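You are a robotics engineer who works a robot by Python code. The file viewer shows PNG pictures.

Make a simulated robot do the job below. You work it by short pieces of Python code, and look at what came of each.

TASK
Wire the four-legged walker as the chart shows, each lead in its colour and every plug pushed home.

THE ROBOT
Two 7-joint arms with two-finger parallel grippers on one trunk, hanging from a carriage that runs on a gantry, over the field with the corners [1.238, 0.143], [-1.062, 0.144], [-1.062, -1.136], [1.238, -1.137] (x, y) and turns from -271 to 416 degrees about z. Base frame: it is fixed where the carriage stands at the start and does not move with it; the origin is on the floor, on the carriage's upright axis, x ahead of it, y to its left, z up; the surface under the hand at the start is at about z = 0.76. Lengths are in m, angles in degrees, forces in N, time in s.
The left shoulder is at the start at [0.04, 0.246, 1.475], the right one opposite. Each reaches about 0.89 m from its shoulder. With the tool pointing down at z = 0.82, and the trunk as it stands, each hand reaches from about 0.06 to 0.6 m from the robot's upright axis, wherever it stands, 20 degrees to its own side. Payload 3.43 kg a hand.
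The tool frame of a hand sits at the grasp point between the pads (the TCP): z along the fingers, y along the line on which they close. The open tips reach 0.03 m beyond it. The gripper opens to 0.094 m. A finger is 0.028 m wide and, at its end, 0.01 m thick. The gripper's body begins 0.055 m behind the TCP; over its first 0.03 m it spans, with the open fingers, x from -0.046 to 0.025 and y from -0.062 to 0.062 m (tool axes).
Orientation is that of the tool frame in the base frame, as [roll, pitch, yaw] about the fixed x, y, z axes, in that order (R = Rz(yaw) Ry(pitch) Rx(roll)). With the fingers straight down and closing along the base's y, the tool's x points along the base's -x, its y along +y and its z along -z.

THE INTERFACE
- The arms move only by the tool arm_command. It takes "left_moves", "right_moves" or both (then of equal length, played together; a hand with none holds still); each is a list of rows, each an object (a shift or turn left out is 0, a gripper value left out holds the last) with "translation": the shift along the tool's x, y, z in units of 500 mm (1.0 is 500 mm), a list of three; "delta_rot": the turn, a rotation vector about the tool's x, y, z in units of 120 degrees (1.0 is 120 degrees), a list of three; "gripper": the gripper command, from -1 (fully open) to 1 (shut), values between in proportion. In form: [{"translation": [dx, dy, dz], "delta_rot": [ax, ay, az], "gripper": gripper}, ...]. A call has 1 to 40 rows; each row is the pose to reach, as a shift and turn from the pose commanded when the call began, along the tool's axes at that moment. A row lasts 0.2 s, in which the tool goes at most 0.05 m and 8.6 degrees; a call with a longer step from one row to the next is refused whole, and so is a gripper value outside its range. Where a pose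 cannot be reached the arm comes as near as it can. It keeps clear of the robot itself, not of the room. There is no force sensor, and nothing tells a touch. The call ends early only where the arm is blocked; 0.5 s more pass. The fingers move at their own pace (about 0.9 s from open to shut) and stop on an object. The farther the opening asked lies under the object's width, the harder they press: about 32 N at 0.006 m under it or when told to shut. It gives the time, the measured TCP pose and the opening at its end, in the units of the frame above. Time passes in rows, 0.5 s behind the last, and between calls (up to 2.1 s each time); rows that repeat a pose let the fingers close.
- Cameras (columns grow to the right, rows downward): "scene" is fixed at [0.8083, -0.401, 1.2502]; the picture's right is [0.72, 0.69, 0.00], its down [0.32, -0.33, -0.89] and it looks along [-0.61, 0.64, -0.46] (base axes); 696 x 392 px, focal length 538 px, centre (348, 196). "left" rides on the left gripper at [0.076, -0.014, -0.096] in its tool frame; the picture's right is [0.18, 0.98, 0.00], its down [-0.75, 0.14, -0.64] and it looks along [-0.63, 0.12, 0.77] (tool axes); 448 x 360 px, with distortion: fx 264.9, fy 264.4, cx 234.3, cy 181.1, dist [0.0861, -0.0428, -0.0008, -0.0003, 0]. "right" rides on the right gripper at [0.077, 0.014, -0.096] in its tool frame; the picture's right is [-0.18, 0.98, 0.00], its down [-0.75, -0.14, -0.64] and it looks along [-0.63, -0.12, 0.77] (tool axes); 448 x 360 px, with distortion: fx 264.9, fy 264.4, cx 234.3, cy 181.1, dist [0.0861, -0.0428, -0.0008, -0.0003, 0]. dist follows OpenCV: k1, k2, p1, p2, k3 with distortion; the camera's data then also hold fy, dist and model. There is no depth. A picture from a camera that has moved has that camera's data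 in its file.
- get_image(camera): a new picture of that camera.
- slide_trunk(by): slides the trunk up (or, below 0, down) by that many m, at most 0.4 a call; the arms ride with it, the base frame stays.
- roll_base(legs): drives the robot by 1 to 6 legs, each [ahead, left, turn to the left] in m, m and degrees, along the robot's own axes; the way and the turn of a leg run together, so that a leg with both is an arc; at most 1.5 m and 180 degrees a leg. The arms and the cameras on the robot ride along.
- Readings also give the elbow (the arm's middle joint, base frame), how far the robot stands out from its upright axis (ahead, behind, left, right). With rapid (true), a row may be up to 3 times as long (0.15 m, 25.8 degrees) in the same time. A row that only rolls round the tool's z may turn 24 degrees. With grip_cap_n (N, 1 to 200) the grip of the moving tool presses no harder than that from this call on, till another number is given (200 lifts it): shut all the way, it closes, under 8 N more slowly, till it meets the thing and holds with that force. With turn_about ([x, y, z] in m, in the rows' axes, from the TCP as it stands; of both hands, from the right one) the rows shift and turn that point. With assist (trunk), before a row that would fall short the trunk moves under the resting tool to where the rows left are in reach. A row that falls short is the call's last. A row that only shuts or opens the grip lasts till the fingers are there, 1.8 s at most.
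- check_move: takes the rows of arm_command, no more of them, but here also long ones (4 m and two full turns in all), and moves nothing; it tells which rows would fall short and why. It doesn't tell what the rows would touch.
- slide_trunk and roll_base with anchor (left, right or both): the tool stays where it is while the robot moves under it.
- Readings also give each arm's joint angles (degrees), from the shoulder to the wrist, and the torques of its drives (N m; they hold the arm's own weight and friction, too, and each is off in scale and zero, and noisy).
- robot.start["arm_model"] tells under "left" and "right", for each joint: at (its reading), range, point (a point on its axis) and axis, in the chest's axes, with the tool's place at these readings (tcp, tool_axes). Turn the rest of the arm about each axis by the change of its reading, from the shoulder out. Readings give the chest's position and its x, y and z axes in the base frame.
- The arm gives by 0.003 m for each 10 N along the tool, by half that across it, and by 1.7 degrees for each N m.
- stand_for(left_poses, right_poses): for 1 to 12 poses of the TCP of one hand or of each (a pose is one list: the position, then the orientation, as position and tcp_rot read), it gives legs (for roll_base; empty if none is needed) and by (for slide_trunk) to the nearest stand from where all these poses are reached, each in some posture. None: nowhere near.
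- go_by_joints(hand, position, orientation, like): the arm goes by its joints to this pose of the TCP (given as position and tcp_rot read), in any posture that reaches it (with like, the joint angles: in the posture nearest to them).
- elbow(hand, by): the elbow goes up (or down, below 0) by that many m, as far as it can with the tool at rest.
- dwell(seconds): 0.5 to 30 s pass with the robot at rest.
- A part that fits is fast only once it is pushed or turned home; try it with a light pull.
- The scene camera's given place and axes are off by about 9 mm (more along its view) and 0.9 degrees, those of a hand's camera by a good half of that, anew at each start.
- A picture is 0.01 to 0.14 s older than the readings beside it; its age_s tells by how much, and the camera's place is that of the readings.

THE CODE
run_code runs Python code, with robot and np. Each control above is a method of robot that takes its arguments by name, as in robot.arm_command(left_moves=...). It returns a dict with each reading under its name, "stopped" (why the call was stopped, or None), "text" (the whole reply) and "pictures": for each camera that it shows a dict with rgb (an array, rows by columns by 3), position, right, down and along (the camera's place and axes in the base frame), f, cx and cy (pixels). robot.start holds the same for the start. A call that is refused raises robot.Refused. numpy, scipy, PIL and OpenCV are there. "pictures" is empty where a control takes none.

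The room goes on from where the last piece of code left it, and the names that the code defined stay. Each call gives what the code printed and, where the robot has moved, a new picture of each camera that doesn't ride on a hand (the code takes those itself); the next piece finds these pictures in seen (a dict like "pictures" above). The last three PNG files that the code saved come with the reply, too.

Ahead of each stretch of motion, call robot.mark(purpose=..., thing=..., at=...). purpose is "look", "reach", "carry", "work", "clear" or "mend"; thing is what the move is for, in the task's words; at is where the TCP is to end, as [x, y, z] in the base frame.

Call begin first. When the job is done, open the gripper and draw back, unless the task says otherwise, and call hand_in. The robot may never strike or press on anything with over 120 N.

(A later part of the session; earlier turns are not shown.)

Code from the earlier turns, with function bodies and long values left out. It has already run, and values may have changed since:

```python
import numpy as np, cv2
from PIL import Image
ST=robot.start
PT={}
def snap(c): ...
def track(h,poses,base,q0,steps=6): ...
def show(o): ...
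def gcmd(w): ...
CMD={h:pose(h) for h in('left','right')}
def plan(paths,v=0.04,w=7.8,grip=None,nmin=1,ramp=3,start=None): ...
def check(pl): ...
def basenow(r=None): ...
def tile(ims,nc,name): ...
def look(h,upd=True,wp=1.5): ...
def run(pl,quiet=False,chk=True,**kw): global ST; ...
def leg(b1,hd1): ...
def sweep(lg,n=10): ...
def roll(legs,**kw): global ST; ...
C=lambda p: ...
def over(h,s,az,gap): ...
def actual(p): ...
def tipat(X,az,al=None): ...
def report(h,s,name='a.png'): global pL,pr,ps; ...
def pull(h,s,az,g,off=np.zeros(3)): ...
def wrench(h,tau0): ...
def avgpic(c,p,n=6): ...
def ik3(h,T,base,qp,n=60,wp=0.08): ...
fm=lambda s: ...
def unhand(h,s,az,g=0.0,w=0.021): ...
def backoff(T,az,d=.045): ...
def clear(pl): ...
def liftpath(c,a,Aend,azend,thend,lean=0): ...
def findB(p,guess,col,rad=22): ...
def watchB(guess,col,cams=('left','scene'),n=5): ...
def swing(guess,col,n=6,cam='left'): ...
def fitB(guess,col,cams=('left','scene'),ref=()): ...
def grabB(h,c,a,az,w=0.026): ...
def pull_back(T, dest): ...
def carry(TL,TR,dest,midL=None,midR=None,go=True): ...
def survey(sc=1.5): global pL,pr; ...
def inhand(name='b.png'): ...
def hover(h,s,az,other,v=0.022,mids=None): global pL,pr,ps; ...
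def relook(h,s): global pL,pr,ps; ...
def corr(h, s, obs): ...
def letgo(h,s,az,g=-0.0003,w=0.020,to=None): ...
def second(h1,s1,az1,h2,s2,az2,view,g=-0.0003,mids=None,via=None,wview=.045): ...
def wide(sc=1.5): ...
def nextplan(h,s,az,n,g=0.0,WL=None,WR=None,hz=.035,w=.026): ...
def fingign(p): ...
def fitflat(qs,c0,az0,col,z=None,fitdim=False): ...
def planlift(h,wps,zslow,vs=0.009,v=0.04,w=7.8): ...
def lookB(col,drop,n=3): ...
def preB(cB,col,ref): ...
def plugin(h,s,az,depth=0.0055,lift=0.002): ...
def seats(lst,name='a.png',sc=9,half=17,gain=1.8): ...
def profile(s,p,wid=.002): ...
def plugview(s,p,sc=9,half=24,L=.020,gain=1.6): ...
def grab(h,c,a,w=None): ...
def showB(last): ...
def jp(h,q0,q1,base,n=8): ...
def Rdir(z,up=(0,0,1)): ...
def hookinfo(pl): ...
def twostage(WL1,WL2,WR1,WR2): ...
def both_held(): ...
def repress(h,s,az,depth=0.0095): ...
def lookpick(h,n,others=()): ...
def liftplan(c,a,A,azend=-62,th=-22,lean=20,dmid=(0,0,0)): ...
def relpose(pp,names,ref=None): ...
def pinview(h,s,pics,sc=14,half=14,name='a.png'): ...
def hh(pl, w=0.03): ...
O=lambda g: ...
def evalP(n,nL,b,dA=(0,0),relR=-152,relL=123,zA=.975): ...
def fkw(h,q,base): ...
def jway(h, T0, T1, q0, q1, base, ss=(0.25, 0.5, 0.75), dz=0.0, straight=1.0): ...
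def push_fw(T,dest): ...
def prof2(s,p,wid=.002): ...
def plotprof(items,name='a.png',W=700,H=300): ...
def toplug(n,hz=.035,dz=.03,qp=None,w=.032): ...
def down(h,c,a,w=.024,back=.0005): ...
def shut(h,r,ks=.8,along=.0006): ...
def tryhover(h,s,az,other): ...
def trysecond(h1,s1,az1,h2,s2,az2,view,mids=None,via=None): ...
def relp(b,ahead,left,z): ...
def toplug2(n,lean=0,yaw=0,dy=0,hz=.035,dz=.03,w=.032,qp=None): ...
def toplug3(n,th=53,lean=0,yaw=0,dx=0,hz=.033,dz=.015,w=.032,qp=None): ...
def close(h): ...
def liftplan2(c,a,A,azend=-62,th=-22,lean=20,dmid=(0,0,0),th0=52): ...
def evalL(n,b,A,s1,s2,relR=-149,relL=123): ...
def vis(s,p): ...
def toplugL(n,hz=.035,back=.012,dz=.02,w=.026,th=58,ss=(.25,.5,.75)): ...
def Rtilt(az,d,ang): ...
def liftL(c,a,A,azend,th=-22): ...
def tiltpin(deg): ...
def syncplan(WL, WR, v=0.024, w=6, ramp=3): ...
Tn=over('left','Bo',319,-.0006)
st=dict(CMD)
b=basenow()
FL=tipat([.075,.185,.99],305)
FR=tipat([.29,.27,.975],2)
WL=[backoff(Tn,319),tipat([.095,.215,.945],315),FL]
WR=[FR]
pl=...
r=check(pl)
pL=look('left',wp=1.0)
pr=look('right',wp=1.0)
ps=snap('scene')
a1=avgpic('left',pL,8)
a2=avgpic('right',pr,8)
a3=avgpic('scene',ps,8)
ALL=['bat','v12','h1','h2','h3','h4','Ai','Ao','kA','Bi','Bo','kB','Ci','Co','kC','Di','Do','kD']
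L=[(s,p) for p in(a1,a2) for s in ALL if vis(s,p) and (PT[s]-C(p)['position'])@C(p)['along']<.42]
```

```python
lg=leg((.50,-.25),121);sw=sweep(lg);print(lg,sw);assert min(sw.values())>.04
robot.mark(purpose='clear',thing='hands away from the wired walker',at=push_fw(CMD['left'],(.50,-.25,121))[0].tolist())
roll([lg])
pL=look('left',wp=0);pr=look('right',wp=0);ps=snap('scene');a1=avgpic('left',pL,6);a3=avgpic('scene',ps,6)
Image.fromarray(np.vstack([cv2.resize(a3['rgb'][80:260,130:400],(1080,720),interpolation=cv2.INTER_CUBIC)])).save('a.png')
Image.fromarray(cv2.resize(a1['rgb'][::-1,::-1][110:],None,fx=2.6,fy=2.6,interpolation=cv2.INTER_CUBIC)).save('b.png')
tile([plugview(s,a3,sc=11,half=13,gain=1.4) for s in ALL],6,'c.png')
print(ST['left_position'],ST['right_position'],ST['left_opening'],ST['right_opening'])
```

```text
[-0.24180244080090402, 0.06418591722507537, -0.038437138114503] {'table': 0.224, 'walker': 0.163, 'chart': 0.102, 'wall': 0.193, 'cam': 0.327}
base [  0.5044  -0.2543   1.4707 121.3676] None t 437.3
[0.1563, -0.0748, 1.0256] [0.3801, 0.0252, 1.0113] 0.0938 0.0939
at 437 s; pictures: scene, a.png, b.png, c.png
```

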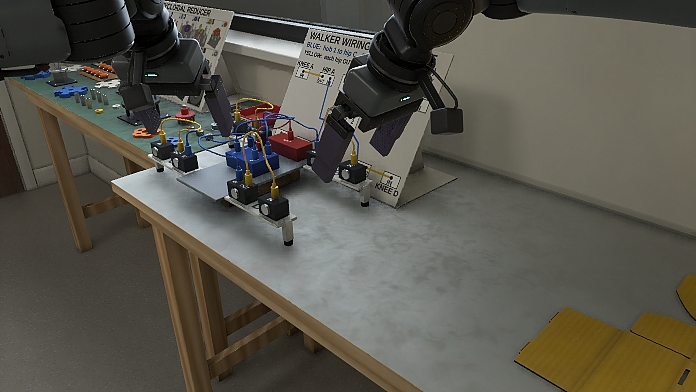

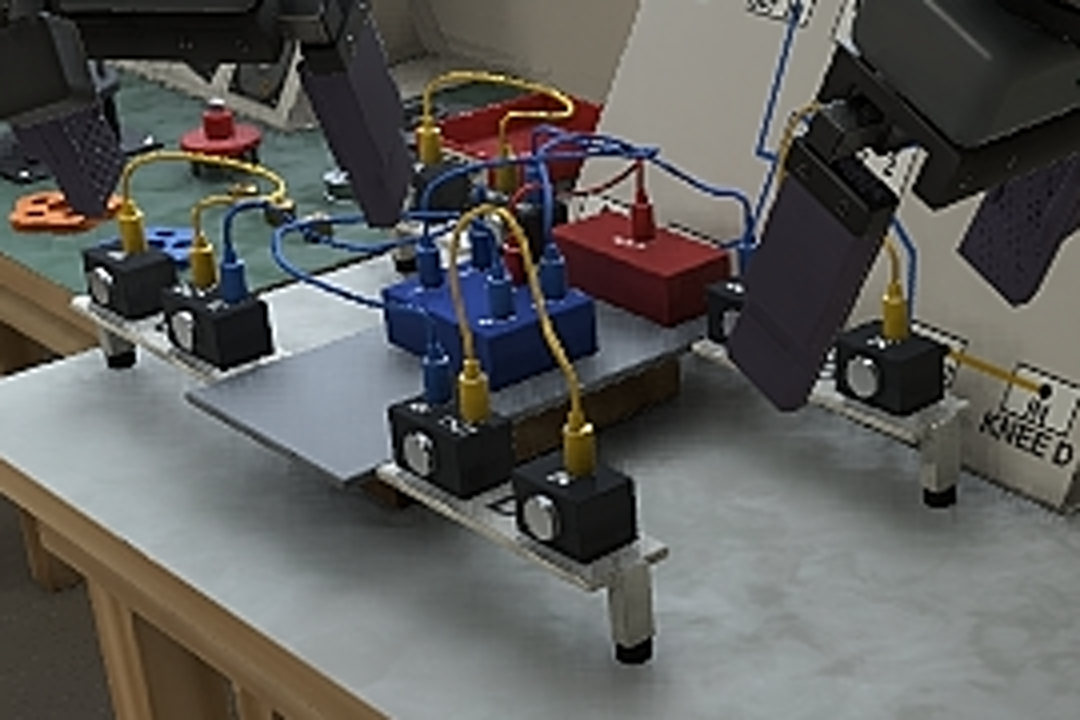

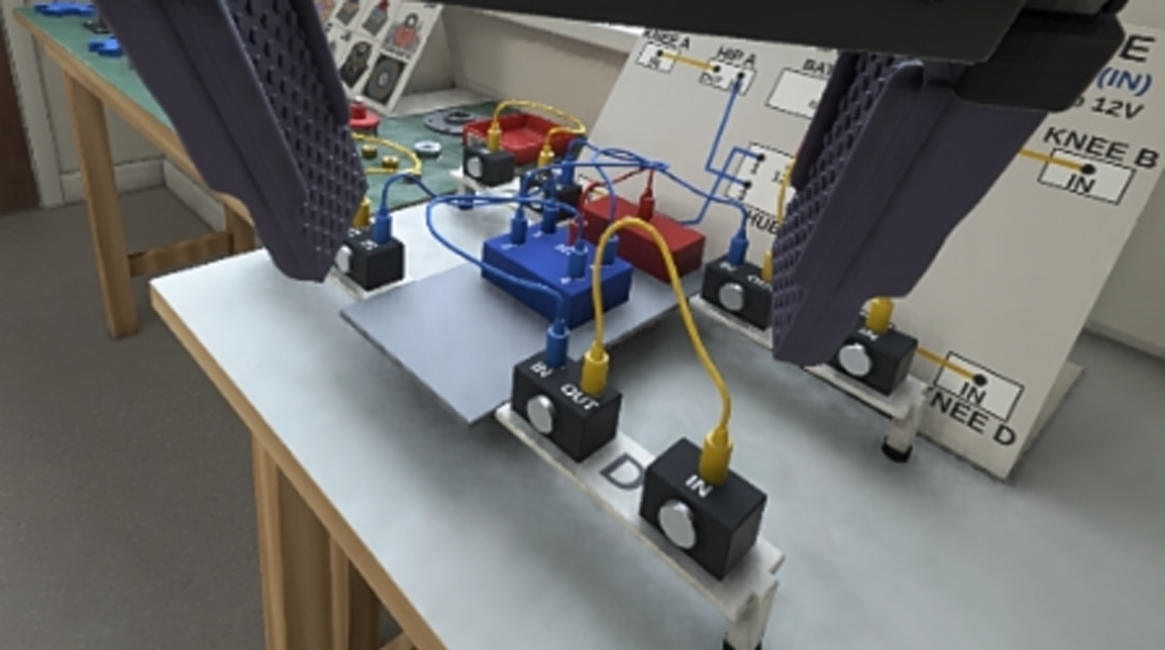

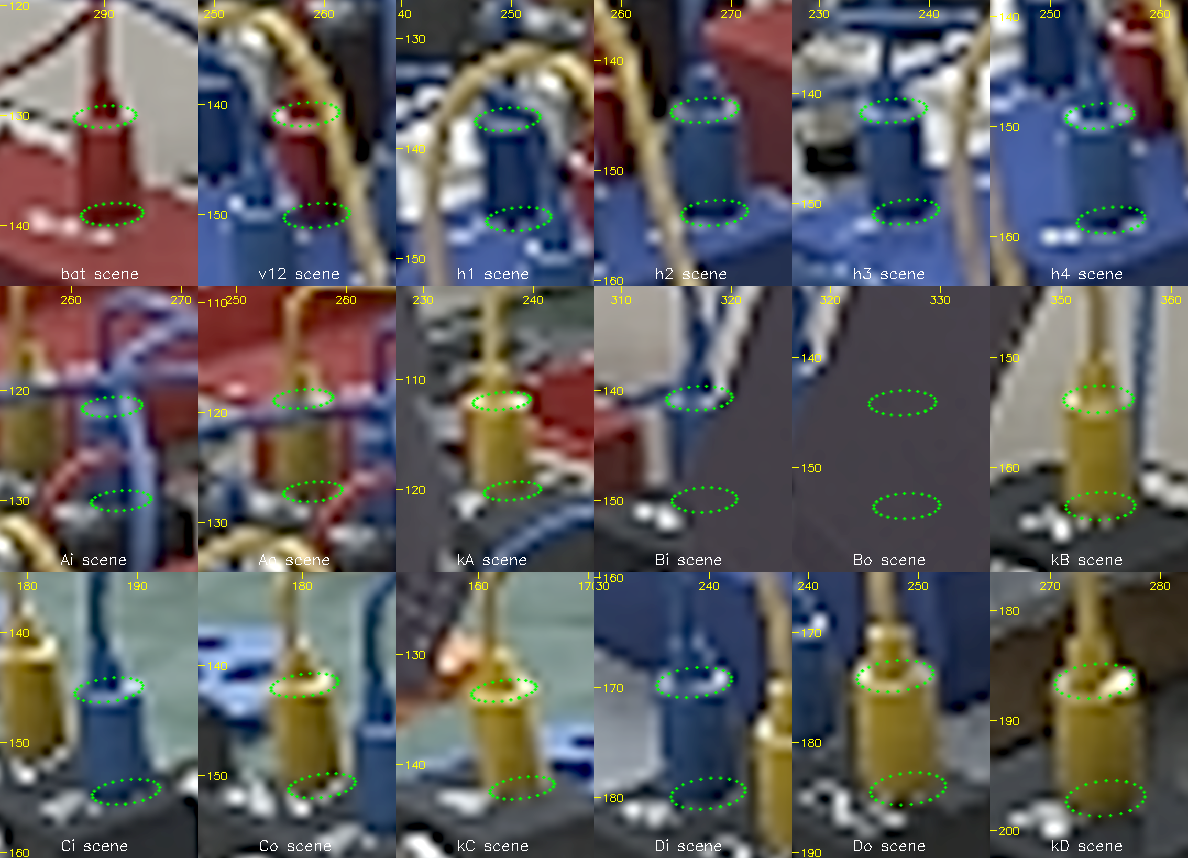

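Request:
hand_in()

```text
Handed in.
```

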